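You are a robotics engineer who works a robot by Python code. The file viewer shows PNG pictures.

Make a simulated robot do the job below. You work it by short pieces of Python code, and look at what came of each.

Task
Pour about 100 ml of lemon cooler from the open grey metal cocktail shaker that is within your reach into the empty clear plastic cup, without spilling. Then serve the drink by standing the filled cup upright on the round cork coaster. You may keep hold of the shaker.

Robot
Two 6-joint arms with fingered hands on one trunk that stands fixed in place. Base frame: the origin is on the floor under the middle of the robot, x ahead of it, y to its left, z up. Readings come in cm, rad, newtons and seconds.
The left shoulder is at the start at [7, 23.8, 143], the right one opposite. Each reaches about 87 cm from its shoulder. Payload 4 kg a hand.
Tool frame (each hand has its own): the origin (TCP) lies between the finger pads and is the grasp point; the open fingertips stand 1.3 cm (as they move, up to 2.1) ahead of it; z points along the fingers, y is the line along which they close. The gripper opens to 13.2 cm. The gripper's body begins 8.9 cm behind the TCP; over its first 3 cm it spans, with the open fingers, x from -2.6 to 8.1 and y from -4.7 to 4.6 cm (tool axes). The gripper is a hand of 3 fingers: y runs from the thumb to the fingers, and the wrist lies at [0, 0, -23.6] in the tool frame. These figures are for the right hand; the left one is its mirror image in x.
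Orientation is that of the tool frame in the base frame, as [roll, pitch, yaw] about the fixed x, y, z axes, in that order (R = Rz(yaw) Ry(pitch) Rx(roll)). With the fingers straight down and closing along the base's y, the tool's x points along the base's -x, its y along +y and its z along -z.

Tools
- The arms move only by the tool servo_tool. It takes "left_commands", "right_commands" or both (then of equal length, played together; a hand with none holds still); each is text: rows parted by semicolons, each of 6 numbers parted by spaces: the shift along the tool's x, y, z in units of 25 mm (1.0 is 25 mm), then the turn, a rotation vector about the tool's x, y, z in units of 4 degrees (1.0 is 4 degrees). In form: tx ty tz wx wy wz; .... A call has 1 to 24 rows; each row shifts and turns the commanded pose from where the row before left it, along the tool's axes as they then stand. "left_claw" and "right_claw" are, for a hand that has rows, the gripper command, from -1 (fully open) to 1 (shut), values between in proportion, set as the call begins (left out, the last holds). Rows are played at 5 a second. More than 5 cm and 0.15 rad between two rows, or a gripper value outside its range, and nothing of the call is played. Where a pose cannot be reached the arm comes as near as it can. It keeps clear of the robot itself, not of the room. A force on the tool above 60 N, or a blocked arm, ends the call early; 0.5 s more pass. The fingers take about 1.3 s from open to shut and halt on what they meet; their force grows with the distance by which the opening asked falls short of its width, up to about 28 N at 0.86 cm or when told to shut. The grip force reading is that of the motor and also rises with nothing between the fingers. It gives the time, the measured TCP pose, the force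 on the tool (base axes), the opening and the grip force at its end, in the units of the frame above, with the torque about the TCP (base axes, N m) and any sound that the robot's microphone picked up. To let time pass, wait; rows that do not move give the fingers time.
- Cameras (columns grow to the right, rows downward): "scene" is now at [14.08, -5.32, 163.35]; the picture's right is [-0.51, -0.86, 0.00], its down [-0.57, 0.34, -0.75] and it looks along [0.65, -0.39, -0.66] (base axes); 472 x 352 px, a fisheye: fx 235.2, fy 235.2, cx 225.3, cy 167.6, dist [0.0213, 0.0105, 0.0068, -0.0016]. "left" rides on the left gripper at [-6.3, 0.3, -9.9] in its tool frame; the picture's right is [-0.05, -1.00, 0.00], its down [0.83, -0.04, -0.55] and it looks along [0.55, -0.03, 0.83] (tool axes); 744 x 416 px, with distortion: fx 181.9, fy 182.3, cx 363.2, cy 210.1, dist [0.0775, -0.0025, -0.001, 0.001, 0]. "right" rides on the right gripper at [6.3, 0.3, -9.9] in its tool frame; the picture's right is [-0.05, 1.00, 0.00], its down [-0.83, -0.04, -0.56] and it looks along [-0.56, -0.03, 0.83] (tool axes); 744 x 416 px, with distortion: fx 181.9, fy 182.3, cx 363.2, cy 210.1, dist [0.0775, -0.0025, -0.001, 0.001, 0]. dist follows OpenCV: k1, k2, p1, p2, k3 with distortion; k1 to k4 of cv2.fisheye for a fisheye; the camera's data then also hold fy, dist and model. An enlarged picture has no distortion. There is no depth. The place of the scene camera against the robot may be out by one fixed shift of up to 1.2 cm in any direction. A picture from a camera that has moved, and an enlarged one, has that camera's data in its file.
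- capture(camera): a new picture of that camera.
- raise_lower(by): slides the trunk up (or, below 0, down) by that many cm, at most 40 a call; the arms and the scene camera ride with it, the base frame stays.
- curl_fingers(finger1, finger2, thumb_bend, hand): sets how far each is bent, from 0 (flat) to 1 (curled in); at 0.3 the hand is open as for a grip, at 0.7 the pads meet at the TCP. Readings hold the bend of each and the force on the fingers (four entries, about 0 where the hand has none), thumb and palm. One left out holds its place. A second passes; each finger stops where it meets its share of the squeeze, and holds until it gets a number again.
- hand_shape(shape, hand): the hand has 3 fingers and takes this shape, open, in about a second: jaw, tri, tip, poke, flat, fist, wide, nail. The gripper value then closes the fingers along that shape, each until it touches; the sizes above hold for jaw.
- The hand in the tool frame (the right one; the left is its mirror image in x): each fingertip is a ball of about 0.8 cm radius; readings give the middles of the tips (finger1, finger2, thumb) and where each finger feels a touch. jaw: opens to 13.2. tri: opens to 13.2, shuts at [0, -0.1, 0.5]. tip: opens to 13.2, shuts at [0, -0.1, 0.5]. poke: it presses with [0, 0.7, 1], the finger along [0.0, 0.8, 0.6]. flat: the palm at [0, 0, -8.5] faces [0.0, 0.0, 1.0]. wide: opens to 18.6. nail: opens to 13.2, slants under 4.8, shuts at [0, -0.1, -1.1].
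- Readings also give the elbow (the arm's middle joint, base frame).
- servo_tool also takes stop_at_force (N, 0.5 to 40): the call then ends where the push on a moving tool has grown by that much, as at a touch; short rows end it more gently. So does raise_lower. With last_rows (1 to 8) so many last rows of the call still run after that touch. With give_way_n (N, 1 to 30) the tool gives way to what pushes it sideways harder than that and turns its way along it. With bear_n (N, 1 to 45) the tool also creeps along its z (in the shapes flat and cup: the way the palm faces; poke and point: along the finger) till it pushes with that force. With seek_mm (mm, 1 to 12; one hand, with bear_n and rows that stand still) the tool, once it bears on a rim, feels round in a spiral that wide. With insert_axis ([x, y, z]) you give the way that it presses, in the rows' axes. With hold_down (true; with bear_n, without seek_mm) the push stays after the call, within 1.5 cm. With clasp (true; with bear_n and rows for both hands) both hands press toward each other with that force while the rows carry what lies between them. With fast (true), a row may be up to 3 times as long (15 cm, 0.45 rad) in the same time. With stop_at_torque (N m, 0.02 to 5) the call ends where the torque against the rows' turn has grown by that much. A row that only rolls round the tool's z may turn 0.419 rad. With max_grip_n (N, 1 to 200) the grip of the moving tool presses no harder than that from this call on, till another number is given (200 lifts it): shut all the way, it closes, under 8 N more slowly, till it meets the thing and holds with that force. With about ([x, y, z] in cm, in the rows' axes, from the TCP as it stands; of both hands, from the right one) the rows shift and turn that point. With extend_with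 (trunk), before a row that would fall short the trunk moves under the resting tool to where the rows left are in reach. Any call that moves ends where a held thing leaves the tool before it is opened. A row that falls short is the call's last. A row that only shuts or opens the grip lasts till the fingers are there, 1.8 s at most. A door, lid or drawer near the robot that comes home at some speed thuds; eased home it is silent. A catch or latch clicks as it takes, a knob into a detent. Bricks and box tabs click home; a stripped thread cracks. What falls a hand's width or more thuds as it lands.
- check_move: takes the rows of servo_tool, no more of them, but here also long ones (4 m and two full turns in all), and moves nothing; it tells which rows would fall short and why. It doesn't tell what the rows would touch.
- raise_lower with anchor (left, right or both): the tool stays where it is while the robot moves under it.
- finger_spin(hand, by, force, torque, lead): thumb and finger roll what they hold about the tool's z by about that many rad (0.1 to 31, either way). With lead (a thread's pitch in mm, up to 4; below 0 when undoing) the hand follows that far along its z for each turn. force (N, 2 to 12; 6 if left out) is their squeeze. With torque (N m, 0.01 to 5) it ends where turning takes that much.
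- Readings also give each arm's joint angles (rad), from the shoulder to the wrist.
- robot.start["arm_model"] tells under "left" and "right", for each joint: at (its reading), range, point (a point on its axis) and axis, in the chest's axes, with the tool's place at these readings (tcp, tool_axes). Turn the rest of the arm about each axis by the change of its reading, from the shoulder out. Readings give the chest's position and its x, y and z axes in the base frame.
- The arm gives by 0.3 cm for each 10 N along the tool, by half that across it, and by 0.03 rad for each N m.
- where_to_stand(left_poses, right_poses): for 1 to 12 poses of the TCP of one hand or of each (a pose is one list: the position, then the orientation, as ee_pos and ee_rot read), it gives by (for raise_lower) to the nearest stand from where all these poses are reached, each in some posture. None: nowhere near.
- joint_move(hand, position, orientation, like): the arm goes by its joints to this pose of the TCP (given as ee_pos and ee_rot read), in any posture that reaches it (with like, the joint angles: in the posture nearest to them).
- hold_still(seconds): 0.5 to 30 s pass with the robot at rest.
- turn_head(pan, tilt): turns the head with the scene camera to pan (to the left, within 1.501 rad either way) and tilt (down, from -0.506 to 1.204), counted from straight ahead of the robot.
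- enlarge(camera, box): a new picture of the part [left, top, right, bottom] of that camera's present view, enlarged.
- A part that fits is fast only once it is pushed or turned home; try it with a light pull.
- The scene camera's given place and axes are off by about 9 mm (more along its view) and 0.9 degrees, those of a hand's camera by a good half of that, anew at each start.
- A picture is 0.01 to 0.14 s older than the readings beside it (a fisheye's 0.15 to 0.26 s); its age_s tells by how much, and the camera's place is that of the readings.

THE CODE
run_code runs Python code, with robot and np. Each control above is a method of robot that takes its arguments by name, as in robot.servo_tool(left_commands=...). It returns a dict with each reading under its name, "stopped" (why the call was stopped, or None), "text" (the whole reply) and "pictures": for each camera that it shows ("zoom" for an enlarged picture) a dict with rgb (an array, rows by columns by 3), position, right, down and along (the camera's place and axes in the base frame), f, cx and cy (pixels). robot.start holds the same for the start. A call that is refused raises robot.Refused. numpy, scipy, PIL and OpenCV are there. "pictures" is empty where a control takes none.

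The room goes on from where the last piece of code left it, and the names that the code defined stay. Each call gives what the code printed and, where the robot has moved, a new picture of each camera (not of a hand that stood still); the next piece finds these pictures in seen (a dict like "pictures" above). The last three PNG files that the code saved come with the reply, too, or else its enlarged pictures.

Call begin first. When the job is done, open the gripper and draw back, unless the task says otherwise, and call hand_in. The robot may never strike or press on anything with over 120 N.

Request:
begin()

```text
The code runs in /workdir/runs/start0.
time: 0.0
left_ee_pos: [31.35, 32.5, 127.9]
left_ee_rot: [3.14, -0.003, -3.14]
left_force: [0.5, -0.2, -0.3]
left_wrist_torque: [-0.02, 0.02, 0.01]
left_opening: 13.2
left_grasp_force: 0.1
left_shape: jaw
left_bend: [0.3, 0.3, 0.3]
left_finger forces: [0.0, 0.0, 0.0, 0.0, 0.1, 0.0]
left_fingertips: [[-1.21, 7.4, 0.56], [1.24, 7.41, 0.53], [-0.01, -7.52, 0.41]]
left_joint angles: [0.19, 1.986, 0.0, 2.45, -1.154, 1.384, -0.771]
left_elbow: [7.5, 53.05, 155.87]
right_ee_pos: [38.5, -48.53, 131.99]
right_ee_rot: [3.141, -0.003, 3.141]
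right_force: [0.7, 0.1, -0.3]
right_wrist_torque: [-0.01, 0.01, -0.03]
right_opening: 13.17
right_grasp_force: 0.1
right_shape: jaw
right_bend: [0.3, 0.3, 0.3]
right_finger forces: [0.1, 0.0, 0.1, 0.1, 0.1, 0.0]
right_fingertips: [[1.16, 7.39, 0.49], [-1.18, 7.41, 0.41], [0.0, -7.52, 0.48]]
right_joint angles: [0.342, 1.632, 0.0, 1.899, -1.4, 1.873, 1.915]
right_elbow: [9.28, -55.89, 145.93]
trunk travel left (down, up): [-87.5, 6.5]
chest position: [0.15, -0.1, 142.87]
chest axes: [[1.0, 0.0, -0.0014], [0.0, 1.0, 0.0003], [0.0014, -0.0003, 1.0]]
head pan, tilt: [-0.538, 0.717]
at 0 s; pictures: scene, right, left
```

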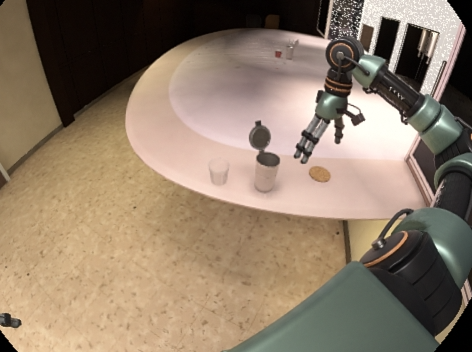

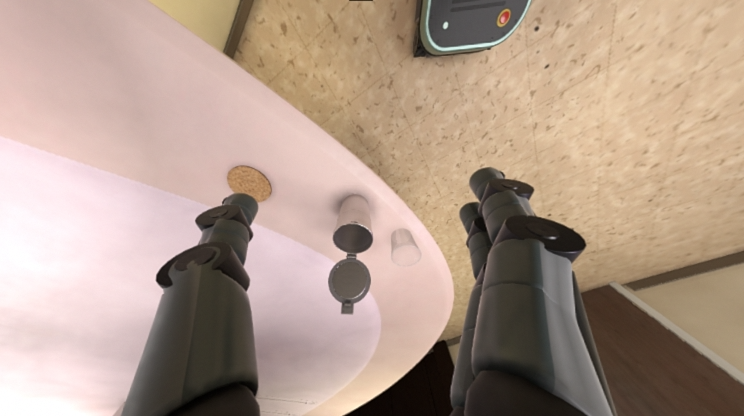

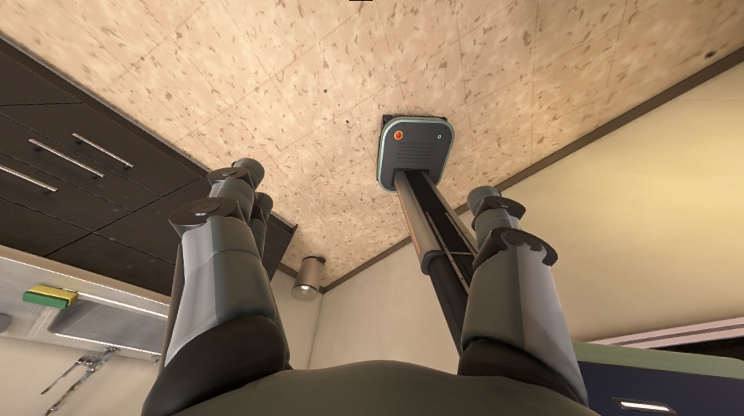

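```python
import json
print({k:(v if k not in('pictures','text') else '...') for k,v in robot.start.items()})
for c,p in robot.start['pictures'].items():
    print(c,{k:v for k,v in p.items() if k!='rgb'})
z1=robot.enlarge(camera='scene',box=[190,105,340,215])
z2=robot.enlarge(camera='right',box=[300,180,450,330])
for z in (z1,z2):
    print({k:v for k,v in z['pictures']['zoom'].items() if k!='rgb'}, z['pictures']['zoom']['rgb'].shape)
```

```text
{'stopped': None, 'text': '...', 'time': 0.0, 'left_ee_pos': [31.35, 32.5, 127.9], 'left_ee_rot': [3.14, -0.003, -3.14], 'left_force': [0.5, -0.2, -0.3], 'left_wrist_torque': [-0.02, 0.02, 0.01], 'left_opening': 13.2, 'left_grasp_force': 0.1, 'left_shape': 'jaw', 'left_bend': [0.3, 0.3, 0.3], 'left_finger forces': [0.0, 0.0, 0.0, 0.0, 0.1, 0.0], 'left_fingertips': [[-1.21, 7.4, 0.56], [1.24, 7.41, 0.53], [-0.01, -7.52, 0.41]], 'left_joint angles': [0.19, 1.986, 0.0, 2.45, -1.154, 1.384, -0.771], 'left_elbow': [7.5, 53.05, 155.87], 'right_ee_pos': [38.5, -48.53, 131.99], 'right_ee_rot': [3.141, -0.003, 3.141], 'right_force': [0.7, 0.1, -0.3], 'right_wrist_torque': [-0.01, 0.01, -0.03], 'right_opening': 13.17, 'right_grasp_force': 0.1, 'right_shape': 'jaw', 'right_bend': [0.3, 0.3, 0.3], 'right_finger forces': [0.1, 0.0, 0.1, 0.1, 0.1, 0.0], 'right_fingertips': [[1.16, 7.39, 0.49], [-1.18, 7.41, 0.41], [0.0, -7.52, 0.48]], 'right_joint angles': [0.342, 1.632, 0.0, 1.899, -1.4, 1.873, 1.915], 'right_elbow': [9.28, -55.89, 145.93], 'trunk travel left (down, up)': [-87.5, 6.5], 'chest position': [0.15, -0.1, 142.87], 'chest axes': [[1.0, 0.0, -0.0014], [0.0, 1.0, 0.0003], [0.0014, -0.0003, 1.0]], 'head pan, tilt': [-0.538, 0.717], 'pictures': '...', 'arm_model': {'left': {'at': [0.19007, 1.98688, 0.0, 2.45009, -1.15349, 1.38422, -0.77126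], 'range': [[-1.15192, 2.96706], [-0.40143, 2.56563], [0.0, 0.0], [0.03491, 2.51327], [-2.86234, 2.86234], [-2.00713, 2.00713], [-3.00197, 3.00197]], 'point': [[6.8, 16.83, 0.05], [6.8, 23.81, 0.05], [6.06, 32.61, 3.86], [7.27, 53.14, 13.32], [16.3, 47.77, 12.66], [31.0, 32.65, 8.71], [31.01, 32.65, 3.21]], 'axis': [[0.0, -1.0, 0.0003], [0.9817, 0.0001, 0.1903], [0.0, 0.0, 0.0], [0.174, 0.4039, -0.8981], [-0.6852, 0.7047, 0.1841], [0.7171, 0.697, 0.0011], [-0.0019, 0.0003, 1.0]], 'slides': [False, False, False, False, False, False, False], 'tcp': [31.04, 32.65, -14.92], 'tool_axes': [[-1.0, 0.0001, -0.0019], [0.0001, 1.0, -0.0003], [0.0019, -0.0003, -1.0]]}, 'right': {'at': [0.34156, 1.63258, 0.0, 1.89892, -1.39923, 1.87326, 1.91445], 'range': [[-1.15192, 2.96706], [-0.40143, 2.56563], [0.0, 0.0], [0.03491, 2.51327], [-2.86234, 2.86234], [-2.00713, 2.00713], [-3.00197, 3.00197]], 'point': [[6.8, -16.74, 0.06], [6.8, -23.72, 0.06], [6.6, -33.32, 0.62], [8.95, -55.71, 2.94], [18.86, -55.29, 6.46], [38.13, -48.39, 12.88], [38.14, -48.39, 7.38]], 'axis': [[0.0, -1.0, 0.0003], [-0.9418, -0.0001, -0.3363], [0.0, 0.0, 0.0], [-0.3356, 0.0621, 0.9399], [0.8982, 0.3218, 0.2995], [-0.337, 0.9415, -0.001], [0.0019, -0.0004, -1.0]], 'slides': [False, False, False, False, False, False, False], 'tcp': [38.17, -48.4, -10.75], 'tool_axes': [[-1.0, -0.0001, -0.0019], [-0.0001, 1.0, -0.0004], [0.0019, -0.0004, -1.0]]}}}
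scene {'position': array([ 14.08,  -5.32, 163.35]), 'right': array([-5.117e-01, -8.592e-01,  5.000e-04]), 'down': array([-0.5658,  0.3366, -0.7527]), 'along': array([ 0.6466, -0.3854, -0.6583]), 'f': 235.2, 'cx': 225.3, 'cy': 167.6, 'fy': 235.2, 'dist': array([ 0.0213,  0.0105,  0.0068, -0.0016]), 'model': 'fisheye', 'age_s': 0.216}
right {'position': array([ 32.29, -48.09, 141.83]), 'right': array([5.060e-02, 9.988e-01, 3.000e-04]), 'down': array([ 0.8316, -0.0423,  0.5538]), 'along': array([ 0.5531, -0.0278, -0.8326]), 'f': 181.9, 'cx': 363.2, 'cy': 210.1, 'fy': 182.3, 'dist': array([ 0.0775, -0.0025, -0.001 ,  0.001 ,  0.    ]), 'model': 'radial', 'age_s': 0.041}
left {'position': array([ 37.68,  32.79, 137.81]), 'right': array([ 0.0531, -0.9986, -0.0023]), 'down': array([-0.8299, -0.0453,  0.5561]), 'along': array([-0.5555, -0.0276, -0.8311]), 'f': 181.9, 'cx': 363.2, 'cy': 210.1, 'fy': 182.3, 'dist': array([ 0.0775, -0.0025, -0.001 ,  0.001 ,  0.    ]), 'model': 'radial', 'age_s': 0.034}
{'position': array([ 14.08,  -5.32, 163.35]), 'right': array([-5.117e-01, -8.592e-01,  5.000e-04]), 'down': array([-0.5658,  0.3366, -0.7527]), 'along': array([ 0.6466, -0.3854, -0.6583]), 'f': 679.9, 'cx': 104.8, 'cy': 260.8, 'age_s': 0.216} (472, 472, 3)
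{'position': array([ 32.29, -48.09, 141.83]), 'right': array([5.060e-02, 9.988e-01, 3.000e-04]), 'down': array([ 0.8316, -0.0423,  0.5538]), 'along': array([ 0.5531, -0.0278, -0.8326]), 'f': 518.9, 'cx': 339.8, 'cy': 85.4, 'age_s': 0.041} (417, 744, 3)
at 0 s; pictures: 002_zoom.png, 003_zoom.png
```

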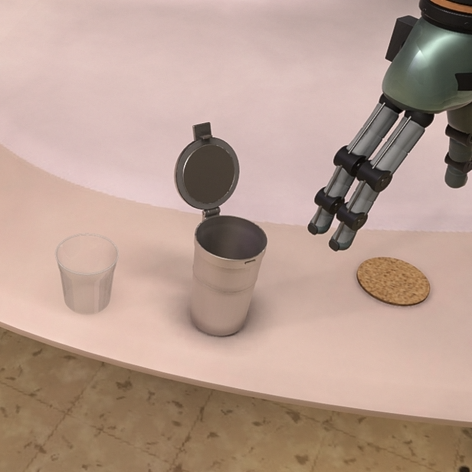

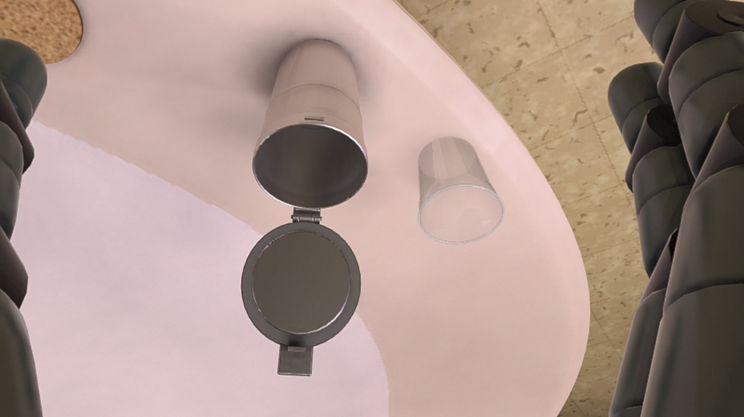

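```python
import cv2
from PIL import Image, ImageDraw
from scipy.spatial.transform import Rotation as Rot
from scipy.optimize import least_squares
np.set_printoptions(precision=3,suppress=True,linewidth=150)
def ray(p,u,v):
    fx=p['f'];fy=p.get('fy',fx)
    K=np.array([[fx,0,p['cx']],[0,fy,p['cy']],[0,0,1.]])
    pt=np.array([[[u,v]]],float)
    if p.get('model')=='fisheye': x,y=cv2.fisheye.undistortPoints(pt,K,np.array(p['dist'],float))[0,0]
    elif p.get('dist') is not None: x,y=cv2.undistortPointsIter(pt,K,np.array(p['dist'],float),None,None,(3,100,1e-9))[0,0]
    else: x,y=(u-p['cx'])/fx,(v-p['cy'])/fy
    d=x*np.array(p['right'])+y*np.array(p['down'])+np.array(p['along'])
    return np.array(p['position'],float),d/np.linalg.norm(d)
def proj(p,P):
    P=np.atleast_2d(np.array(P,float))-p['position']
    C=np.stack([P@p['right'],P@p['down'],P@p['along']],1)
    fx=p['f'];fy=p.get('fy',fx)
    K=np.array([[fx,0,p['cx']],[0,fy,p['cy']],[0,0,1.]])
    if p.get('model')=='fisheye': return cv2.fisheye.projectPoints(C[None],np.zeros(3),np.zeros(3),K,np.array(p['dist'],float))[0][0]
    d=p.get('dist'); d=np.zeros(5) if d is None else np.array(d,float)
    return cv2.projectPoints(C,np.zeros(3),np.zeros(3),K,d)[0][:,0]
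def tri(*rs):
    A=np.zeros((3,3));b=np.zeros(3)
    for o,d in rs:
        M=np.eye(3)-np.outer(d,d);A+=M;b+=M@o
    X=np.linalg.solve(A,b)
    return X,[round(float(np.linalg.norm(np.cross(X-o,d))),2) for o,d in rs]
def onz(p,u,v,z):
    o,d=ray(p,u,v);return o+d*(z-o[2])/d[2]
S=z1['pictures']['zoom'];Rr=z2['pictures']['zoom'];R0=robot.start['pictures']['right']
print('shaker top',tri(ray(S,231,238),ray(Rr,310,165)))
print('lid centre',tri(ray(S,208,173),ray(Rr,301,283)))
print('hinge',tri(ray(S,211,212),ray(Rr,307,215)))
print('tab',tri(ray(S,202,124),ray(Rr,294,375)))
print('cup top',tri(ray(S,86,253),ray(Rr,460,213)))
print('cup bot',tri(ray(S,88,297),ray(Rr,446,158)))
print('coaster',tri(ray(S,393,280),ray(R0,249.5,184)))
```

```text
shaker top (array([ 61.725, -52.034, 109.927]), [0.38, 0.38])
lid centre (array([ 68.949, -53.106, 115.458]), [0.04, 0.04])
hinge (array([ 66.871, -52.72 , 110.477]), [0.25, 0.25])
tab (array([ 71.527, -53.444, 121.28 ]), [0.25, 0.25])
cup top (array([ 73.308, -37.874, 105.184]), [0.36, 0.36])
cup bot (array([ 73.026, -37.944,  97.25 ]), [0.44, 0.44])
coaster (array([ 54.591, -80.32 ,  94.745]), [1.26, 1.26])
at 0 s; pictures: none, as the robot has not moved
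```

```python
last=dict(robot.start)
def upd(r):
    global last
    if 'right_ee_pos' in r: last=r
    return r
def pose(r=None):
    r=r or last
    return np.array(r['right_ee_pos'],float),Rot.from_euler('xyz',r['right_ee_rot']).as_matrix()
def brief(r=None):
    r=r or last
    print('t',r.get('time'),'stop',r.get('stopped'),'pos',r['right_ee_pos'],'rot',r['right_ee_rot'],'F',r['right_force'],'T',r['right_wrist_torque'],'open',r['right_opening'],'g',r['right_grasp_force'],'q',r['right_joint angles'])
def rows_from(poses,start=None):
    p,R=start if start is not None else pose()
    out=[]
    for p2,R2 in poses:
        t=R.T@(np.array(p2)-p)/2.5
        w=np.degrees(Rot.from_matrix(R.T@R2).as_rotvec())/4
        out.append(' '.join('%.5f'%x for x in list(t)+list(w)))
        p,R=np.array(p2,float),R2
    return out
def interp(p0,R0_,p1,R1,step=2.0,rstep=0.08,n=None,ease=False):
    rv=Rot.from_matrix(R0_.T@R1).as_rotvec()
    if n is None:
        k=1.5 if ease else 1
        n=max(1,int(np.ceil(k*max(np.linalg.norm(p1-p0)/step,np.linalg.norm(rv)/rstep))))
    ss=np.arange(1,n+1)/n
    if ease: ss=ss*ss*(3-2*ss)
    return [(p0+(p1-p0)*s,R0_@Rot.from_rotvec(rv*s).as_matrix()) for s in ss]
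def play(rows,**kw):
    for i in range(0,len(rows),24):
        r=upd(robot.servo_tool(right_commands='; '.join(rows[i:i+24]),**kw))
        if r['stopped']: print('STOPPED',r['stopped']);break
    return r
def goto(p=None,R=None,step=2.0,rstep=0.08,n=None,ease=False,**kw):
    p0,Ra=pose()
    p=p0 if p is None else np.array(p,float);R=Ra if R is None else R
    r=play(rows_from(interp(p0,Ra,p,R,step,rstep,n,ease)),**kw)
    brief(r);return r
AM=robot.start['arm_model']['right']
def fk(q,chest=None,full=False):
    chest=np.array(last['chest position']) if chest is None else np.array(chest,float)
    Rc=np.array(last['chest axes']).T
    Rm=np.eye(3);t=np.zeros(3);pts=[]
    for i in range(7):
        a=np.array(AM['axis'][i]);pt=np.array(AM['point'][i])
        pts.append(Rc@(Rm@pt+t)+chest)
        if np.linalg.norm(a)<.5: continue
        Ri=Rot.from_rotvec(a/np.linalg.norm(a)*(q[i]-AM['at'][i])).as_matrix()
        t=Rm@(pt-Ri@pt)+t;Rm=Rm@Ri
    P=Rc@(Rm@np.array(AM['tcp'])+t)+chest;Ro=Rc@Rm@np.array(AM['tool_axes']).T
    return (P,Ro,np.array(pts)) if full else (P,Ro)
idx=[0,1,3,4,5,6];lo=np.array(AM['range'])[idx,0];hi=np.array(AM['range'])[idx,1]
def ik(p,R,q0,chest=None):
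    def f(x):
        q=np.zeros(7);q[idx]=x;P,Ro=fk(q,chest)
        return np.r_[P-p,30*Rot.from_matrix(Ro.T@R).as_rotvec()]
    s=least_squares(f,np.clip(np.array(q0)[idx],lo+1e-3,hi-1e-3),bounds=(lo,hi))
    q=np.zeros(7);q[idx]=s.x;return q,float(np.linalg.norm(s.fun))
print(fk(last['right_joint angles']))
r=goto([52,-48.5,136])
A=robot.enlarge(camera='right',box=[270,60,490,280])['pictures']['zoom']
print(r['text'])
```

```text
(array([ 38.326, -48.497, 132.052]), array([[-1.   ,  0.   ,  0.001],
       [ 0.   ,  1.   , -0.   ],
       [-0.001, -0.   , -1.   ]]))
t 3.0 stop None pos [51.91, -48.47, 136.19] rot [3.141, -0.003, 3.141] F [-0.7, -0.1, -0.5] T [0.01, -0.01, -0.05] open 13.17 g 0.1 q [-0.447, 2.522, 0.0, 1.33, -0.569, 1.325, 1.428]
time: 3.0
left_ee_pos: [31.38, 32.48, 127.9]
left_ee_rot: [3.14, -0.003, -3.14]
left_force: [-0.3, 0.4, -0.5]
left_wrist_torque: [0.01, 0.01, -0.02]
left_opening: 13.2
left_grasp_force: 0.1
left_shape: jaw
left_bend: [0.3, 0.3, 0.3]
left_finger forces: [0.0, 0.0, 0.0, 0.1, 0.1, 0.0]
left_fingertips: [[-1.21, 7.4, 0.56], [1.24, 7.41, 0.53], [-0.01, -7.52, 0.41]]
left_joint angles: [0.188, 1.998, 0.0, 2.452, -1.147, 1.375, -0.773]
left_elbow: [7.54, 52.74, 156.68]
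right_ee_pos: [51.91, -48.47, 136.19]
right_ee_rot: [3.141, -0.003, 3.141]
right_force: [-0.7, -0.1, -0.5]
right_wrist_torque: [0.01, -0.01, -0.05]
right_opening: 13.17
right_grasp_force: 0.1
right_shape: jaw
right_bend: [0.3, 0.3, 0.3]
right_finger forces: [0.0, 0.0, 0.0, 0.1, 0.0, 0.0]
right_fingertips: [[1.16, 7.39, 0.49], [-1.18, 7.41, 0.41], [0.0, -7.52, 0.48]]
right_joint angles: [-0.447, 2.522, 0.0, 1.33, -0.569, 1.325, 1.428]
right_elbow: [21.22, -42.41, 165.25]
right joints allow a turn about the tool's z of: [1.571, -4.363]
trunk travel left (down, up): [-87.5, 6.5]
chest position: [0.2, 0.08, 142.89]
chest axes: [[1.0, 0.0, -0.002], [0.0, 1.0, 0.0], [0.002, 0.0, 1.0]]
head pan, tilt: [-0.538, 0.717]
at 3 s; pictures: scene, right, 005_zoom.png
```

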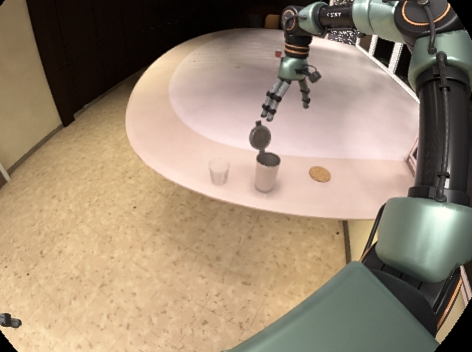

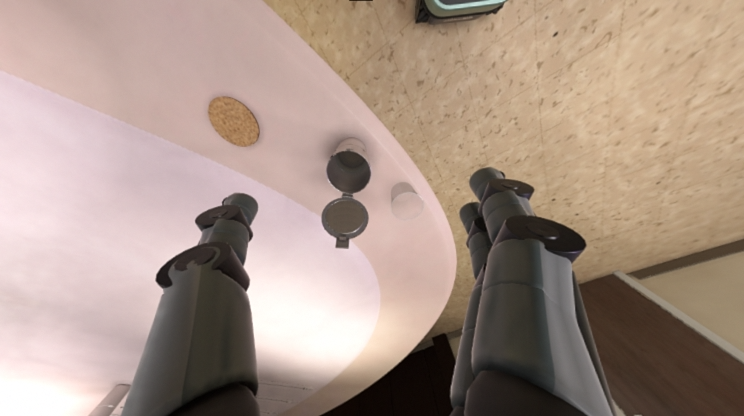

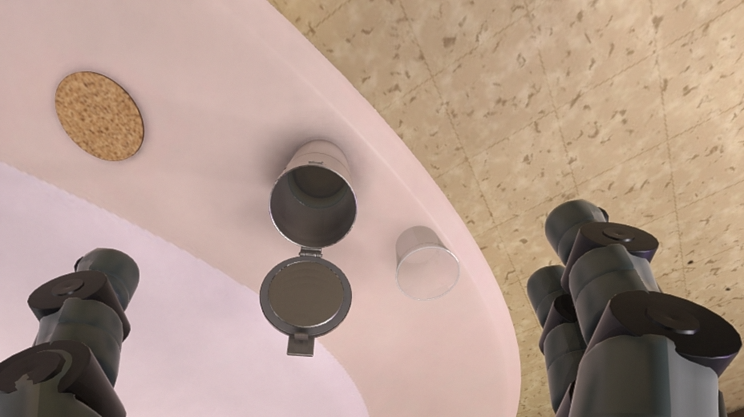

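```python
def zoom(cam,box): return robot.enlarge(camera=cam,box=box)['pictures']['zoom']
B_sh=zoom('right',[314,133,384,203])
B_cup=zoom('right',[374,167,444,237])
B_co=zoom('right',[199,86,269,156])
print(B_sh['rgb'].shape,B_sh['f'])
```

```text
(417, 744, 3) 1103.2
at 3 s; pictures: 007_zoom.png, 008_zoom.png, 009_zoom.png
```

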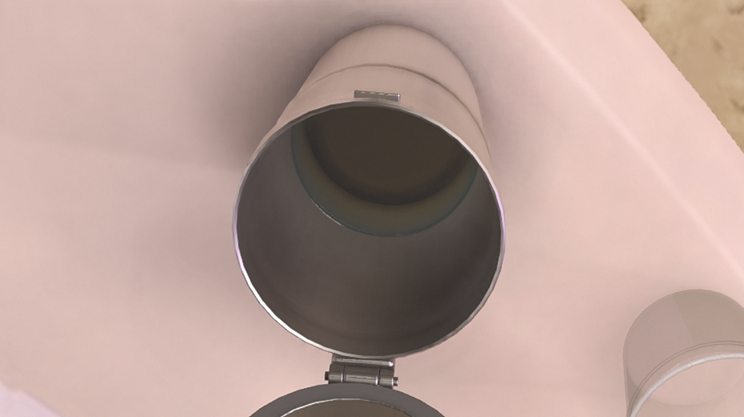

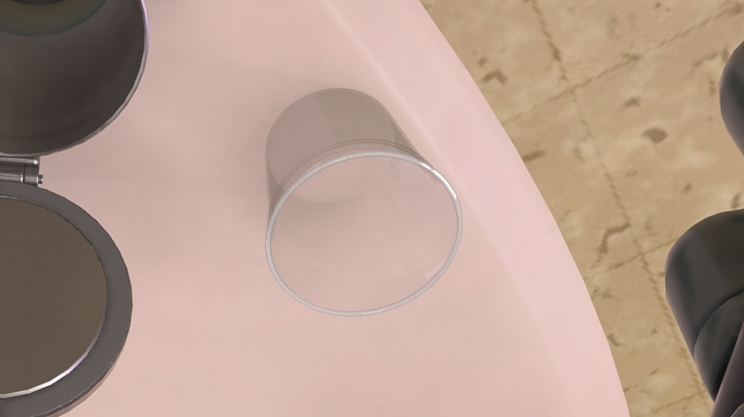

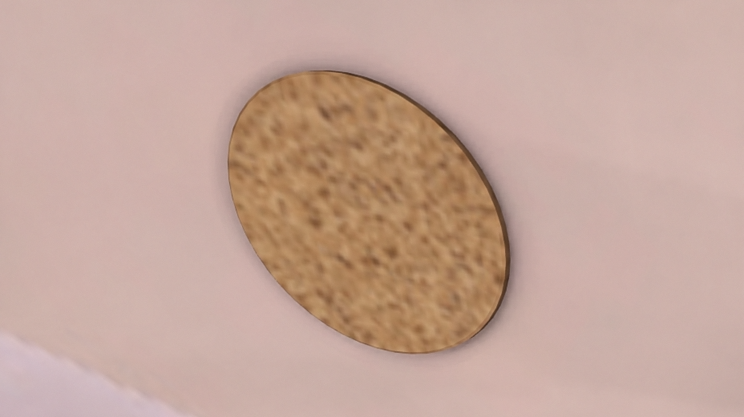

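```python
def zoom_at(cam,P,half=35):
    p=robot.capture(camera=cam)['pictures'][cam]
    u,v=proj(p,P)[0]
    return zoom(cam,[int(u-half),int(v-half),int(u+half),int(v+half)])
r=goto([44,-66,128])
C_sh=zoom_at('right',[62,-52,106],45)
C_cup=zoom_at('right',[73,-38,101])
C_co=zoom_at('right',[55,-79,96])
```

```text
t 5.6 stop None pos [43.87, -66.1, 127.81] rot [3.138, 0.0, -3.141] F [0.6, -0.6, 0.3] T [0.04, 0.0, 0.01] open 13.17 g 0.0 q [-0.398, 2.054, 0.0, 1.148, -0.977, 1.393, 1.192]
at 6 s; pictures: scene, right, 012_zoom.png, 014_zoom.png, 016_zoom.png
```

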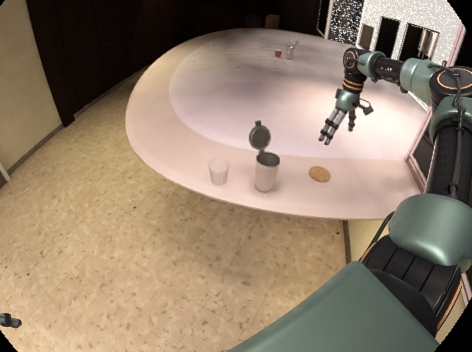

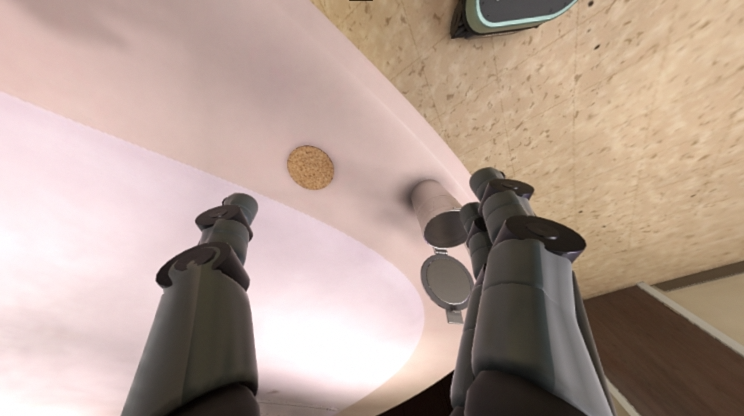

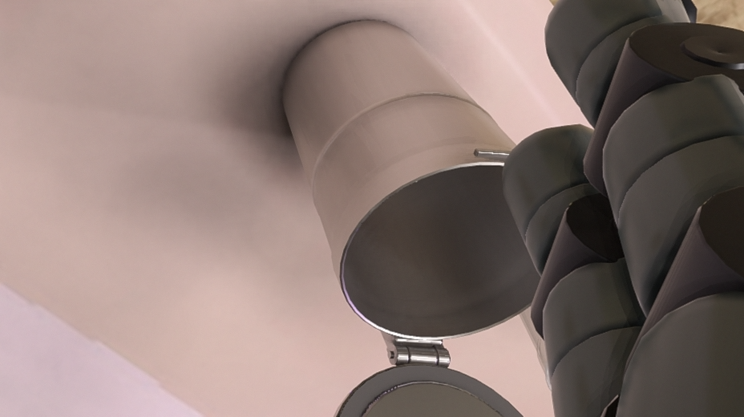

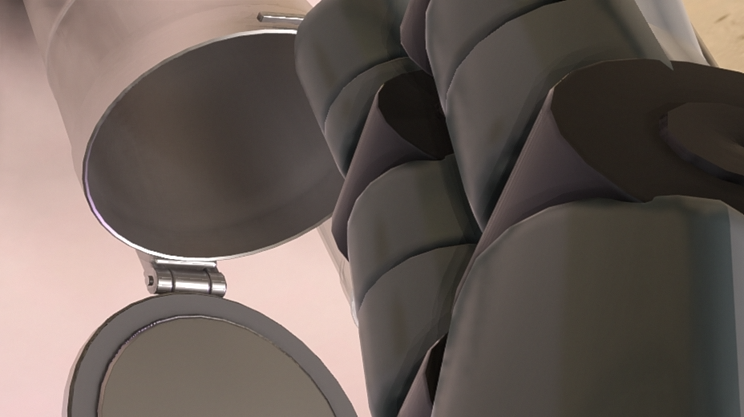

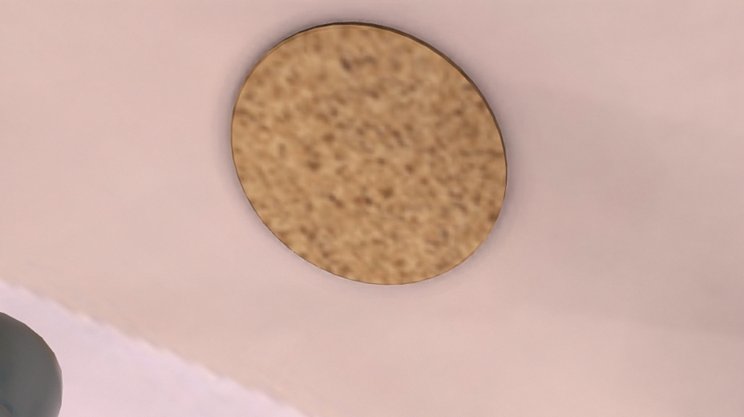

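```python
def side(yaw,pitch=0,roll=0):
    # yaw deg of finger direction, pitch deg down, roll deg about tool z ; tool x up
    y,pt=np.radians(yaw),np.radians(pitch)
    z=np.array([np.cos(y)*np.cos(pt),np.sin(y)*np.cos(pt),-np.sin(pt)])
    x=np.array([np.cos(y)*np.sin(pt),np.sin(y)*np.sin(pt),np.cos(pt)])
    return np.stack([x,np.cross(z,x),z],1)@Rot.from_euler('z',roll,degrees=True).as_matrix()
def fitcirc(obs,x0):
    def f(x):
        res=[]
        for p,pts in obs:
            for u,v in pts:
                P=onz(p,u,v,x[2]);res.append(np.hypot(*(P[:2]-x[:2]))-x[3])
        return res
    s=least_squares(f,x0);return s.x,np.abs(s.fun).max()
sh_obs=[(B_sh,[(233,228),(370,101),(505,235),(370,359),(270,137),(272,318),(470,325),(468,145)]),
        (C_sh,[(340,272),(360,218),(420,179),(480,162),(365,321),(430,339),(500,324)]),
        (Rr,[(252,165),(310,123),(368,166),(310,209)])]
print('shaker rim',fitcirc(sh_obs,[62,-52,110,4.5]))
co_obs=[(B_co,[(228,170),(315,71),(506,258),(420,352),(260,91),(300,303)]),(C_co,[(232,130),(350,25),(506,175),(390,284),(280,43),(290,248)])]
print('coaster',fitcirc(co_obs,[55,-79,96,5]))
cup_obs=[(B_cup,[(265,245),(372,152),(463,222),(355,316)]),(Rr,[(417,215),(464,184),(504,211),(457,243)])]
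print('cup rim',fitcirc(cup_obs,[73,-38,105,4]))
print('cup rim +scene',fitcirc(cup_obs+[(S,[(55,253),(87,233),(118,254),(86,275)])],[73,-38,105,4]))
print('hinge',tri(ray(B_sh,361,377),ray(C_sh,420,356),ray(Rr,307,215)))
print('catch',tri(ray(B_sh,377,96),ray(Rr,314,118)))
print('edge');
for u,v in [(265,0),(330,62),(390,130),(440,205),(456,270)]: print(onz(r_prev,u,v,96) if False else '',end='')
for u,v in [(150,0),(240,68),(320,128),(380,178),(430,235),(453,290)]: print(onz(R0,u,v,96))
rng=np.random.default_rng(0)
for cz in (143,130,120):
  print('chest',cz)
  for nm,p,R in [('grasp',[63,-52,104],side(-8,10)),('pour',[73,-47,113],side(0,10,-80)),('cup',[74,-38,101],side(15,15)),('coaster',[55,-80,101],side(-40,15))]:
    sols=[]
    for k in range(10):
        q0=np.zeros(7);q0[idx]=rng.uniform(lo,hi)
        q,e=ik(np.array(p,float),R,q0,[0.2,0,cz])
        if e<.2 and not any(np.abs(q-s).max()<.05 for s in sols): sols.append(q)
    for s in sols: print('  ',nm,s,'elbow',fk(s,[0.2,0,cz],True)[2][3])
```

```text
shaker rim (array([ 59.222, -51.523, 112.636,   4.397]), np.float64(0.18281928329072183))
coaster (array([ 51.852, -77.643,  99.052,   4.965]), np.float64(0.1350223680687872))
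cup rim (array([ 71.382, -38.121, 106.674,   4.187]), np.float64(0.203514337485184))
cup rim +scene (array([ 72.291, -37.816, 105.99 ,   4.24 ]), np.float64(0.6282820615107076))
hinge (array([ 64.052, -52.248, 112.937]), [0.09, 0.17, 0.18])
catch (array([ 54.829, -50.954, 111.996]), [0.13, 0.13])
edge
[ 21.332 -81.336  96.   ]
[ 29.176 -71.457  96.   ]
[ 39.701 -58.387  96.   ]
[ 52.593 -44.565  96.   ]
[ 73.653 -28.203  96.   ]
[103.771 -14.931  96.   ]
chest 143
   grasp [ 0.007  0.618  0.     1.309 -2.862 -0.034 -1.22 ] elbow [ 10.175 -42.274 116.914]
   grasp [0.009 0.618 0.    1.305 0.167 0.036 2.034] elbow [ 10.224 -42.288 116.93 ]
   pour [ 0.333  0.545  0.     1.246  1.143 -0.28  -0.467] elbow [ 18.777 -40.312 118.082]
   pour [ 0.333  0.545  0.     1.246 -1.999  0.28   2.676] elbow [ 18.775 -40.316 118.084]
   cup [ 0.479  0.367  0.     0.792  1.827 -0.507 -0.059] elbow [ 23.445 -35.197 117.846]
   coaster [0.342 0.757 0.    0.543 0.768 0.165 1.591] elbow [ 17.619 -45.722 122.065]
   coaster [ 0.342  0.757  0.     0.543 -2.372 -0.164 -1.551] elbow [ 17.617 -45.724 122.066]
chest 130
   grasp [-0.083  0.92   0.     1.683 -0.037 -0.278  2.545] elbow [  8.358 -49.2   110.402]
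   pour [-0.987  2.457  0.     1.513 -0.721 -0.769 -2.915] elbow [ 29.376 -43.988 141.198]
   pour [ 0.401  0.684  0.     1.513  0.745 -0.532  0.102] elbow [ 19.445 -43.959 108.307]
   cup [ 0.399  0.482  0.     1.294 -1.94   0.566 -2.348] elbow [ 20.792 -38.573 105.018]
   cup [ 0.399  0.482  0.     1.294  1.202 -0.566  0.793] elbow [ 20.794 -38.568 105.016]
chest 120
   grasp [-0.119  1.265  0.     1.849  0.03  -0.427  2.828] elbow [  8.818 -54.279 110.073]
   pour [-0.698  2.396  0.     1.593  2.422  0.54   0.145] elbow [ 24.44  -45.465 136.13 ]
   pour [ 0.563  0.745  0.     1.593 -2.413  0.754 -2.946] elbow [ 22.101 -45.433 101.675]
   pour [ 0.563  0.745  0.     1.593  0.729 -0.753  0.196] elbow [ 22.104 -45.429 101.673]
   cup [ 0.473  0.563  0.     1.483 -2.136  0.727 -2.012] elbow [ 21.999 -40.827  97.254]
   cup [ 0.473  0.563  0.     1.483  1.005 -0.727  1.13 ] elbow [ 22.002 -40.822  97.252]
at 6 s; pictures: none, as the robot has not moved
```

```python
def eul(R): return [float(x) for x in Rot.from_matrix(R).as_euler('xyz')]
r=goto([38,-58,130])
Rt=side(-8,25);pt=np.array([42,-50,124.])
q,e=ik(pt,Rt,[-0.1,0.9,0,1.9,0,-0.3,2.5]);print(q,e)
q0=np.array(last['right_joint angles'])
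for s in np.linspace(0,1,9):
    P,Ro,pts=fk(q0+(q-q0)*s,full=True);print(P,'wrist',pts[5],'elbow',pts[3])
h=upd(robot.turn_head(pan=-1.2,tilt=0.6))
W=robot.capture(camera='scene')['pictures']['scene']
Image.fromarray(W['rgb']).resize((944,704)).save('w.png')
h=upd(robot.turn_head(pan=-0.7,tilt=0.72))
```

```text
t 7.6 stop None pos [40.06, -60.28, 129.29] rot [-3.142, -0.003, -3.141] F [-1.2, 0.2, -0.2] T [-0.02, 0.02, -0.03] open 13.17 g 0.1 q [0.33, 1.543, 0.0, 1.527, -1.614, 1.899, 1.525]
[-0.448  1.352  0.     2.453 -0.086 -1.265  3.002] 13.416029830966407
[ 39.937 -60.278 129.567] wrist [ 39.94  -60.271 153.197] elbow [ 10.213 -55.899 143.146]
[ 47.837 -51.801 127.192] wrist [ 41.217 -56.584 149.366] elbow [ 10.387 -55.868 142.097]
[ 53.17  -42.516 127.69 ] wrist [ 41.612 -52.878 145.506] elbow [ 10.385 -55.819 141.024]
[ 56.322 -35.143 130.373] wrist [ 41.15  -49.207 141.791] elbow [ 10.204 -55.751 139.95 ]
[ 58.159 -31.459 133.48 ] wrist [ 39.893 -45.627 138.379] elbow [  9.847 -55.665 138.902]
[ 59.103 -31.713 134.818] wrist [ 37.931 -42.19  135.412] elbow [  9.315 -55.562 137.904]
[ 58.632 -34.761 132.833] wrist [ 35.376 -38.945 133.004] elbow [  8.618 -55.439 136.98 ]
[ 55.522 -38.783 127.532] wrist [ 32.359 -35.938 131.242] elbow [  7.765 -55.299 136.152]
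[ 48.72  -42.184 120.702] wrist [ 29.023 -33.211 130.182] elbow [  6.77  -55.141 135.443]
at 10 s; pictures: scene, right, w.png
```

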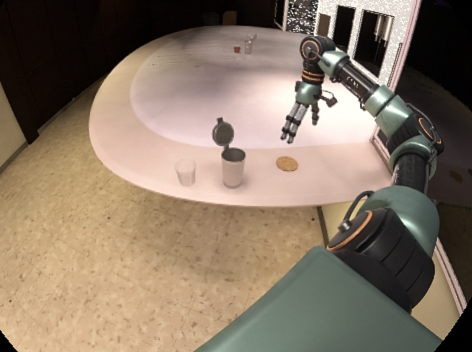

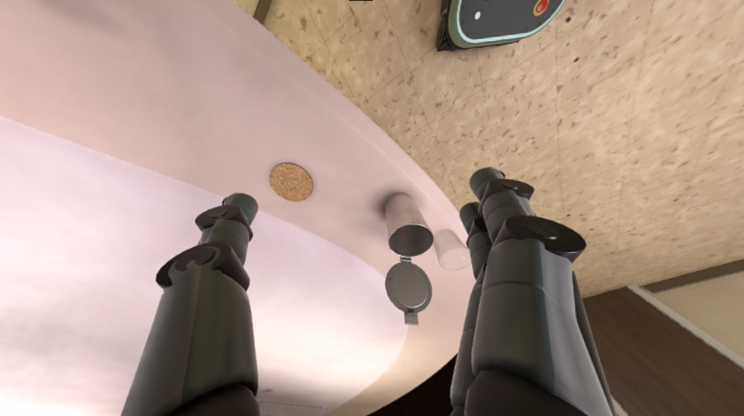

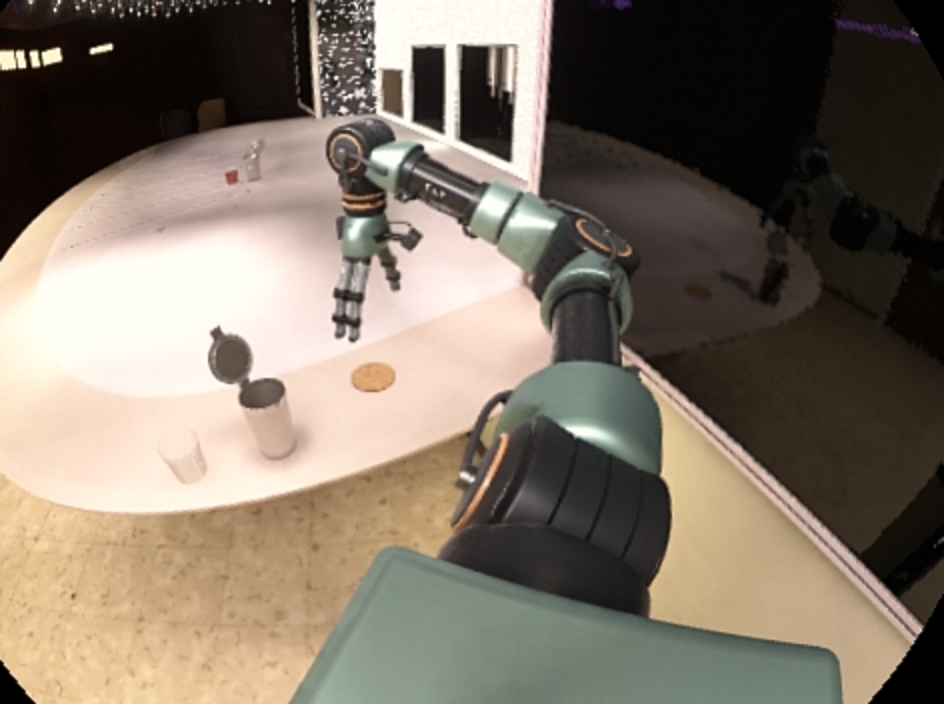

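```python
brief()
for u,v in [(530,290),(470,440)]: print(onz(W,u/2,v/2,98.5))
for pt,Rt in [(np.array([58,-52,138.]),side(-8,10)),(np.array([55,-54,132.]),side(-15,20)),(np.array([56,-58,136.]),side(-20,10))]:
    q,e=ik(pt,Rt,[-0.1,0.9,0,1.9,0,-0.3,2.5]);print(q,e)
    q0=np.array(last['right_joint angles'])
    for s in np.linspace(0,1,7):
        P,Ro,pts=fk(q0+(q-q0)*s,full=True);print('  ',P,'wrist',pts[5],'elbow',pts[3])
```

```text
t 10.4 stop None pos [40.05, -60.17, 129.44] rot [-3.142, -0.001, -3.141] F [0.2, 0.1, 0.2] T [-0.01, -0.03, 0.0] open 13.17 g 0.0 q [0.326, 1.545, 0.0, 1.529, -1.611, 1.897, 1.527]
[  30.692 -129.998   98.5  ]
[ 27.774 -68.498  98.5  ]
[-0.016  1.57   0.     1.996  0.296 -0.654  2.894] 5.402060562140816
   [ 39.894 -60.197 129.519] wrist [ 39.938 -60.193 153.149] elbow [ 10.167 -55.882 143.201]
   [ 48.626 -50.728 130.417] wrist [ 40.639 -57.743 151.521] elbow [ 10.136 -55.885 143.155]
   [ 54.795 -42.237 135.641] wrist [ 41.077 -55.279 149.786] elbow [ 10.11  -55.887 143.113]
   [ 59.084 -38.35  142.444] wrist [ 41.239 -52.819 147.977] elbow [ 10.089 -55.889 143.073]
   [ 62.336 -39.993 146.766] wrist [ 41.118 -50.376 146.133] elbow [ 10.073 -55.891 143.036]
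   [ 64.15  -45.162 145.379] wrist [ 40.712 -47.967 144.291] elbow [ 10.063 -55.892 143.001]
   [ 62.709 -50.383 137.923] wrist [ 40.021 -45.605 142.487] elbow [ 10.059 -55.892 142.966]
[-0.083  1.57   0.     2.041  0.4   -0.863  2.868] 6.1023800125916745
   [ 39.894 -60.197 129.519] wrist [ 39.938 -60.193 153.149] elbow [ 10.167 -55.882 143.201]
   [ 49.167 -50.081 130.361] wrist [ 40.743 -57.505 151.153] elbow [ 10.137 -55.885 143.12 ]
   [ 55.557 -41.382 135.903] wrist [ 41.205 -54.803 149.028] elbow [ 10.111 -55.887 143.044]
   [ 59.985 -38.266 142.59 ] wrist [ 41.308 -52.108 146.827] elbow [ 10.088 -55.889 142.971]
   [ 63.183 -41.231 145.496] wrist [ 41.043 -49.441 144.605] elbow [ 10.07  -55.891 142.901]
   [ 64.018 -47.222 141.46 ] wrist [ 40.41  -46.82  142.418] elbow [ 10.057 -55.892 142.832]
   [ 59.953 -52.039 131.586] wrist [ 39.419 -44.265 140.32 ] elbow [ 10.048 -55.892 142.763]
[-0.059  1.529  0.     1.968  0.159 -0.85   3.002] 6.1022616319286875
   [ 39.894 -60.197 129.519] wrist [ 39.938 -60.193 153.149] elbow [ 10.167 -55.882 143.201]
   [ 49.382 -51.238 130.084] wrist [ 40.75  -57.883 151.054] elbow [ 10.193 -55.879 142.922]
   [ 56.231 -43.461 135.171] wrist [ 41.259 -55.561 148.875] elbow [ 10.197 -55.877 142.64 ]
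   [ 60.856 -40.663 141.776] wrist [ 41.457 -53.241 146.655] elbow [ 10.177 -55.874 142.357]
   [ 63.801 -43.691 145.615] wrist [ 41.341 -50.936 144.433] elbow [ 10.133 -55.871 142.076]
   [ 64.457 -50.226 143.546] wrist [ 40.915 -48.657 142.252] elbow [ 10.066 -55.868 141.798]
   [ 61.127 -56.417 135.684] wrist [ 40.187 -46.418 140.151] elbow [  9.976 -55.864 141.525]
at 10 s; pictures: none, as the robot has not moved
```

```python
def seq(poses,cz,q0=[0,0.8,0,1.6,0,-0.3,2.4]):
    q=q0
    for nm,p,R in poses:
        q,e=ik(np.array(p,float),R,q,[0.2,0,cz]);print('   %-8s'%nm,q[idx],'err %.1f'%e,'elbow',fk(q,[0.2,0,cz],True)[2][3])
for cz in (149,143,137):
  for pit in (0,12):
    print('chest',cz,'pitch',pit)
    seq([('pre',[50,-50.3,107],side(-8,pit)),('grasp',[60,-51.6,106],side(-8,pit)),('lift',[60,-51.6,114],side(-8,pit)),('p40',[71,-47,114],side(-8,pit,-40)),('p80',[71,-45,115],side(-8,pit,-80))],cz)
```

```text
chest 149 pitch 0
   pre      [-0.341  0.658  1.716 -0.794 -0.301  3.002] err 9.8 elbow [  1.342 -43.317 124.131]
   grasp    [-0.05   0.597  1.379 -0.819 -0.047  3.002] err 7.2 elbow [  8.657 -41.738 122.411]
   lift     [-0.098  0.699  1.547 -0.728 -0.146  3.002] err 4.8 elbow [  7.567 -44.345 124.326]
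   p40      [0.268 0.422 1.107 0.12  0.164 1.16 ] err 0.0 elbow [ 17.627 -36.842 121.628]
   p80      [0.243 0.398 1.194 0.348 0.106 0.214] err 0.0 elbow [ 17.008 -36.136 121.072]
chest 149 pitch 12
   pre      [-0.389  0.751  1.698 -0.664 -0.259  3.002] err 4.9 elbow [  0.883 -45.581 126.211]
   grasp    [-0.064  0.615  1.337 -0.794 -0.004  3.002] err 1.5 elbow [  8.297 -42.21  122.717]
   lift     [-0.16   0.78   1.57  -0.437 -0.145  2.814] err 0.0 elbow [  6.318 -46.255 126.058]
   p40      [ 0.254  0.47   1.268  0.432 -0.193  0.895] err 0.0 elbow [ 17.085 -38.23  122.128]
   p80      [ 0.24   0.443  1.342  0.259 -0.245  0.349] err 0.0 elbow [ 16.77  -37.464 121.615]
chest 143 pitch 0
   pre      [-0.368  0.727  1.848 -0.757 -0.422  3.002] err 9.0 elbow [  1.165 -45.016 119.611]
   grasp    [-0.087  0.67   1.506 -0.754 -0.12   3.002] err 5.3 elbow [  7.784 -43.63  117.752]
   lift     [-0.125  0.802  1.666 -0.636 -0.234  3.002] err 3.6 elbow [  7.195 -46.757 120.552]
   p40      [ 0.231  0.489  1.328 -0.57  -0.03   1.918] err 0.0 elbow [ 16.379 -38.78  116.175]
   p80      [ 0.219  0.462  1.399 -0.328 -0.09   0.951] err 0.0 elbow [ 16.143 -37.991 115.667]
chest 143 pitch 12
   pre      [-0.426  0.868  1.845 -0.573 -0.403  3.002] err 5.1 elbow [  1.151 -48.167 122.926]
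   grasp    [-0.139  0.729  1.507 -0.589 -0.097  2.915] err 0.0 elbow [  6.642 -45.059 118.936]
   lift     [-0.217  0.966  1.73  -0.302 -0.281  2.861] err 0.0 elbow [  5.985 -50.077 124.582]
   p40      [ 0.249  0.539  1.442  0.32  -0.355  1.081] err 0.0 elbow [ 16.685 -40.175 117.118]
   p80      [ 0.245  0.509  1.505  0.237 -0.411  0.44 ] err 0.0 elbow [ 16.699 -39.318 116.599]
chest 137 pitch 0
   pre      [-0.378  0.805  1.969 -0.713 -0.549  3.002] err 8.7 elbow [  1.574 -46.817 115.278]
   grasp    [-0.117  0.765  1.627 -0.67  -0.203  3.002] err 3.9 elbow [  7.266 -45.913 113.719]
   lift     [-0.136  0.93   1.773 -0.52  -0.332  3.002] err 3.0 elbow [  7.366 -49.413 117.645]
   p40      [ 0.233  0.562  1.491  0.02  -0.191  1.397] err 0.0 elbow [ 16.166 -40.783 111.323]
   p80      [ 0.231  0.529  1.552 -0.022 -0.251  0.71 ] err 0.0 elbow [ 16.25  -39.902 110.789]
chest 137 pitch 12
   pre      [-0.431  0.984  1.974 -0.484 -0.559  3.002] err 6.2 elbow [  2.295 -50.406 119.658]
   grasp    [-0.198  0.897  1.681 -0.324 -0.237  2.817] err 0.0 elbow [  5.99  -48.772 116.845]
   lift     [-0.254  1.187  1.846 -0.226 -0.401  3.002] err 0.5 elbow [  6.876 -53.433 124.651]
   p40      [ 0.279  0.609  1.57   0.326 -0.507  1.151] err 0.0 elbow [ 17.113 -42.059 112.588]
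   p80      [ 0.285  0.573  1.626  0.267 -0.566  0.479] err 0.0 elbow [ 17.433 -41.099 112.028]
at 10 s; pictures: none, as the robot has not moved
```

```python
def ik(p,R,q0,chest=None):
    def f(x):
        q=np.zeros(7);q[idx]=x;P,Ro=fk(q,chest)
        return np.r_[P-p,30*Rot.from_matrix(Ro.T@R).as_rotvec()]
    s=least_squares(f,np.array(q0,float)[idx],method='lm')
    q=np.zeros(7);q[idx]=s.x;return q,float(np.linalg.norm(s.fun))
def seq(poses,cz,q0=[0,0.8,0,1.6,0,-0.3,2.4],cont=False):
    q=q0
    for nm,p,R in poses:
        q,e=ik(np.array(p,float),R,q if cont else q0,[0.2,0,cz]);print('   %-8s'%nm,q[idx],'err %.1f'%e,'elbow',fk(q,[0.2,0,cz],True)[2][3],'LIM' if ((q[idx]<lo)|(q[idx]>hi)).any() else '')
for cz in (149,140,132):
  for pit in (0,12):
    print('chest',cz,'pitch',pit)
    seq([('pre',[50,-50.3,107],side(-8,pit)),('grasp',[60,-51.6,106],side(-8,pit)),('lift',[60,-51.6,114],side(-8,pit)),('p40',[71,-47,114],side(-8,pit,-40)),('p80',[71,-45,115],side(-8,pit,-80))],cz)
```

```text
chest 149 pitch 0
   pre      [-0.381  0.633  1.432 -2.37  -0.493  4.625] err 0.0 elbow [  0.174 -42.678 123.93 ] LIM
   grasp    [0.008 0.517 1.071 0.28  0.438 1.837] err 0.0 elbow [ 10.215 -39.551 121.191] 
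   lift     [-0.126  0.67   1.424 -2.262 -0.244  4.525] err 0.0 elbow [  6.816 -43.616 123.73 ] LIM
   p40      [ 0.268  0.422  1.108 -3.021 -0.163  4.301] err 0.0 elbow [ 17.626 -36.841 121.627] LIM
   p80      [0.243 0.398 1.194 0.348 0.106 0.214] err 0.0 elbow [ 17.008 -36.136 121.072] 
chest 149 pitch 12
   pre      [-0.465  0.769  1.616 -1.719 -0.278  4.099] err 0.0 elbow [ -0.668 -46.007 127.11 ] LIM
   grasp    [-0.062  0.598  1.286  0.333  0.09   1.859] err 0.0 elbow [  8.341 -41.767 122.413] 
   lift     [-0.16   0.78   1.57  -0.437 -0.145  2.814] err 0.0 elbow [  6.318 -46.255 126.058] 
   p40      [ 0.254  0.47   1.268  0.432 -0.193  0.895] err 0.0 elbow [ 17.085 -38.23  122.128] 
   p80      [ 0.24   0.443  1.342  0.259 -0.245  0.349] err 0.0 elbow [ 16.77  -37.464 121.615] 
chest 140 pitch 0
   pre      [-0.58   0.944  1.769 -1.645 -0.55   4.145] err 0.0 elbow [ -0.812 -49.67  122.661] LIM
   grasp    [-0.138  0.693  1.46  -2.14  -0.233  4.424] err 0.0 elbow [  6.562 -44.185 115.191] LIM
   lift     [-0.224  0.918  1.7   -1.199 -0.283  3.687] err 0.0 elbow [  5.581 -49.185 120.394] LIM
   p40      [ 0.227  0.525  1.415 -0.077 -0.111  1.459] err 0.0 elbow [ 16.163 -39.781 113.685] 
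   p80      [ 0.221  0.495  1.481 -0.114 -0.171  0.769] err 0.0 elbow [ 16.091 -38.947 113.17 ] 
chest 140 pitch 12
   pre      [-0.733  1.263  1.905 -1.096 -0.614  3.903] err 0.0 elbow [  2.72  -54.264 130.815] LIM
   grasp    [-0.17   0.807  1.599 -0.395 -0.168  2.799] err 0.0 elbow [  6.196 -46.87  117.682] 
   lift     [-0.25   1.085  1.797 -0.293 -0.343  2.97 ] err 0.0 elbow [  6.195 -52.061 124.791] 
   p40      [ 0.26   0.575  1.511  0.316 -0.432  1.123] err 0.0 elbow [ 16.807 -41.136 114.801] 
   p80      [ 0.261  0.541  1.57   0.248 -0.49   0.464] err 0.0 elbow [ 16.975 -40.23  114.263] 
chest 132 pitch 0
   pre      [-0.915  1.571  1.964 -1.144 -1.067  4.155] err 1.3 elbow [  8.818 -55.771 129.655] LIM
   grasp    [-0.224  0.918  1.7   -1.199 -0.283  3.687] err 0.0 elbow [  5.581 -49.185 112.394] LIM
   lift     [-0.35   1.302  1.873 -0.852 -0.506  3.692] err 0.0 elbow [  6.883 -54.616 122.997] LIM
   p40      [ 0.26   0.622  1.594  0.114 -0.318  1.363] err 0.0 elbow [ 16.591 -42.395 107.632] 
   p80      [ 0.267  0.585  1.649  0.077 -0.379  0.665] err 0.0 elbow [ 16.931 -41.425 107.052] 
chest 132 pitch 12
   pre      [-0.818  1.571  2.019 -0.881 -0.901  3.946] err 4.2 elbow [  9.038 -55.771 129.841] LIM
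   grasp    [-0.25   1.085  1.797 -0.293 -0.343  2.97 ] err 0.0 elbow [  6.195 -52.061 116.791] 
   lift     [-0.414  1.571  1.913 -0.415 -0.528  3.564] err 0.9 elbow [  9.734 -55.772 130.819] LIM
   p40      [ 0.329  0.663  1.648  0.359 -0.627  1.176] err 0.0 elbow [ 17.992 -43.437 109.086] 
   p80      [ 0.343  0.622  1.698  0.308 -0.689  0.492] err 0.0 elbow [ 18.566 -42.377 108.489]
at 10 s; pictures: none, as the robot has not moved
```

```python
r=upd(robot.raise_lower(by=6));brief();print(r['chest position'],r['trunk travel left (down, up)'])
for pt,Rt in [(np.array([44,-50,118.]),side(-8,0)),(np.array([46,-58,118.]),side(-25,0)),(np.array([44,-50,112.]),side(-8,0))]:
    q,e=ik(pt,Rt,[-0.38,0.63,0,1.43,0.77,0.49,1.48]);print(q,e)
    q0=np.array(last['right_joint angles'])
    for s in np.linspace(0,1,9):
        P,Ro,pts=fk(q0+(q-q0)*s,full=True);print('  ',P,'wrist',pts[5],'elbow',pts[3])
```

```text
t 11.7 stop None pos [40.12, -60.16, 135.33] rot [-3.142, -0.003, -3.141] F [0.2, 0.8, 0.4] T [0.0, -0.02, 0.02] open 13.17 g 0.1 q [0.328, 1.541, 0.0, 1.529, -1.614, 1.899, 1.527]
[0.22, -0.02, 148.99] [-93.5, 0.5]
[-1.008  1.353  0.     1.938  1.743  1.037  1.054] 2.3058310302206175e-14
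   [ 39.865 -60.074 135.453] wrist [ 39.917 -60.085 159.083] elbow [ 10.158 -55.778 149.096]
   [ 39.599 -48.891 131.208] wrist [ 41.428 -58.441 152.745] elbow [ 10.244 -55.747 147.833]
   [ 37.89  -38.982 131.197] wrist [ 41.658 -56.775 146.283] elbow [  9.994 -55.698 146.564]
   [ 37.044 -32.38  134.515] wrist [ 40.625 -55.094 139.959] elbow [  9.412 -55.632 145.367]
   [ 38.544 -30.231 138.639] wrist [ 38.405 -53.405 134.019] elbow [  8.519 -55.548 144.317]
   [ 42.205 -32.482 140.442] wrist [ 35.117 -51.715 128.685] elbow [  7.351 -55.447 143.483]
   [ 46.13  -37.909 137.566] wrist [ 30.921 -50.033 124.146] elbow [  5.96  -55.329 142.926]
   [ 47.524 -44.491 129.525] wrist [ 26.011 -48.363 120.549] elbow [  4.407 -55.193 142.695]
   [ 44. -50. 118.] wrist [ 20.6   -46.712 117.997] elbow [  2.767 -55.039 142.826]
[-0.764  1.17   0.     1.846  1.975  0.939  0.818] 5.6263745835467255e-14
   [ 39.865 -60.074 135.453] wrist [ 39.917 -60.085 159.083] elbow [ 10.158 -55.778 149.096]
   [ 40.537 -48.04  131.937] wrist [ 41.423 -58.751 152.982] elbow [ 10.419 -55.699 147.212]
   [ 39.792 -37.937 133.479] wrist [ 41.816 -57.344 146.806] elbow [ 10.22  -55.552 145.291]
   [ 39.925 -32.387 138.493] wrist [ 41.126 -55.878 140.754] elbow [  9.56  -55.337 143.425]
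   [ 42.219 -32.551 143.657] wrist [ 39.416 -54.362 135.008] elbow [  8.457 -55.054 141.708]
   [ 46.173 -37.747 145.332] wrist [ 36.78  -52.807 129.733] elbow [  6.945 -54.703 140.227]
   [ 49.703 -45.709 141.194] wrist [ 33.335 -51.225 125.068] elbow [  5.075 -54.286 139.062]
   [ 50.218 -53.387 131.29 ] wrist [ 29.219 -49.624 121.128] elbow [  2.911 -53.803 138.281]
   [ 46. -58. 118.] wrist [ 24.583 -48.015 117.997] elbow [  0.53  -53.255 137.943]
[-0.717  0.88   0.     1.737  1.275  0.666  1.173] 4.986979963726611e-14
   [ 39.865 -60.074 135.453] wrist [ 39.917 -60.085 159.083] elbow [ 10.158 -55.778 149.096]
   [ 41.849 -49.296 130.364] wrist [ 41.613 -59.06  151.881] elbow [ 10.656 -55.59  146.097]
   [ 42.333 -39.698 129.441] wrist [ 41.95  -57.806 144.618] elbow [ 10.415 -55.185 143.038]
   [ 43.018 -33.578 131.556] wrist [ 40.97  -56.345 137.542] elbow [  9.438 -54.566 140.078]
   [ 44.836 -32.102 134.189] wrist [ 38.76  -54.698 130.886] elbow [  7.763 -53.736 137.373]
   [ 47.409 -34.953 134.531] wrist [ 35.447 -52.887 124.853] elbow [  5.457 -52.701 135.067]
   [ 49.233 -40.473 130.72 ] wrist [ 31.192 -50.937 119.612] elbow [  2.617 -51.469 133.286]
   [ 48.479 -46.258 122.655] wrist [ 26.176 -48.871 115.296] elbow [ -0.636 -50.048 132.135]
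   [ 44. -50. 112.] wrist [ 20.6   -46.712 111.997] elbow [ -4.16  -48.447 131.688]
at 12 s; pictures: scene, right, left
```

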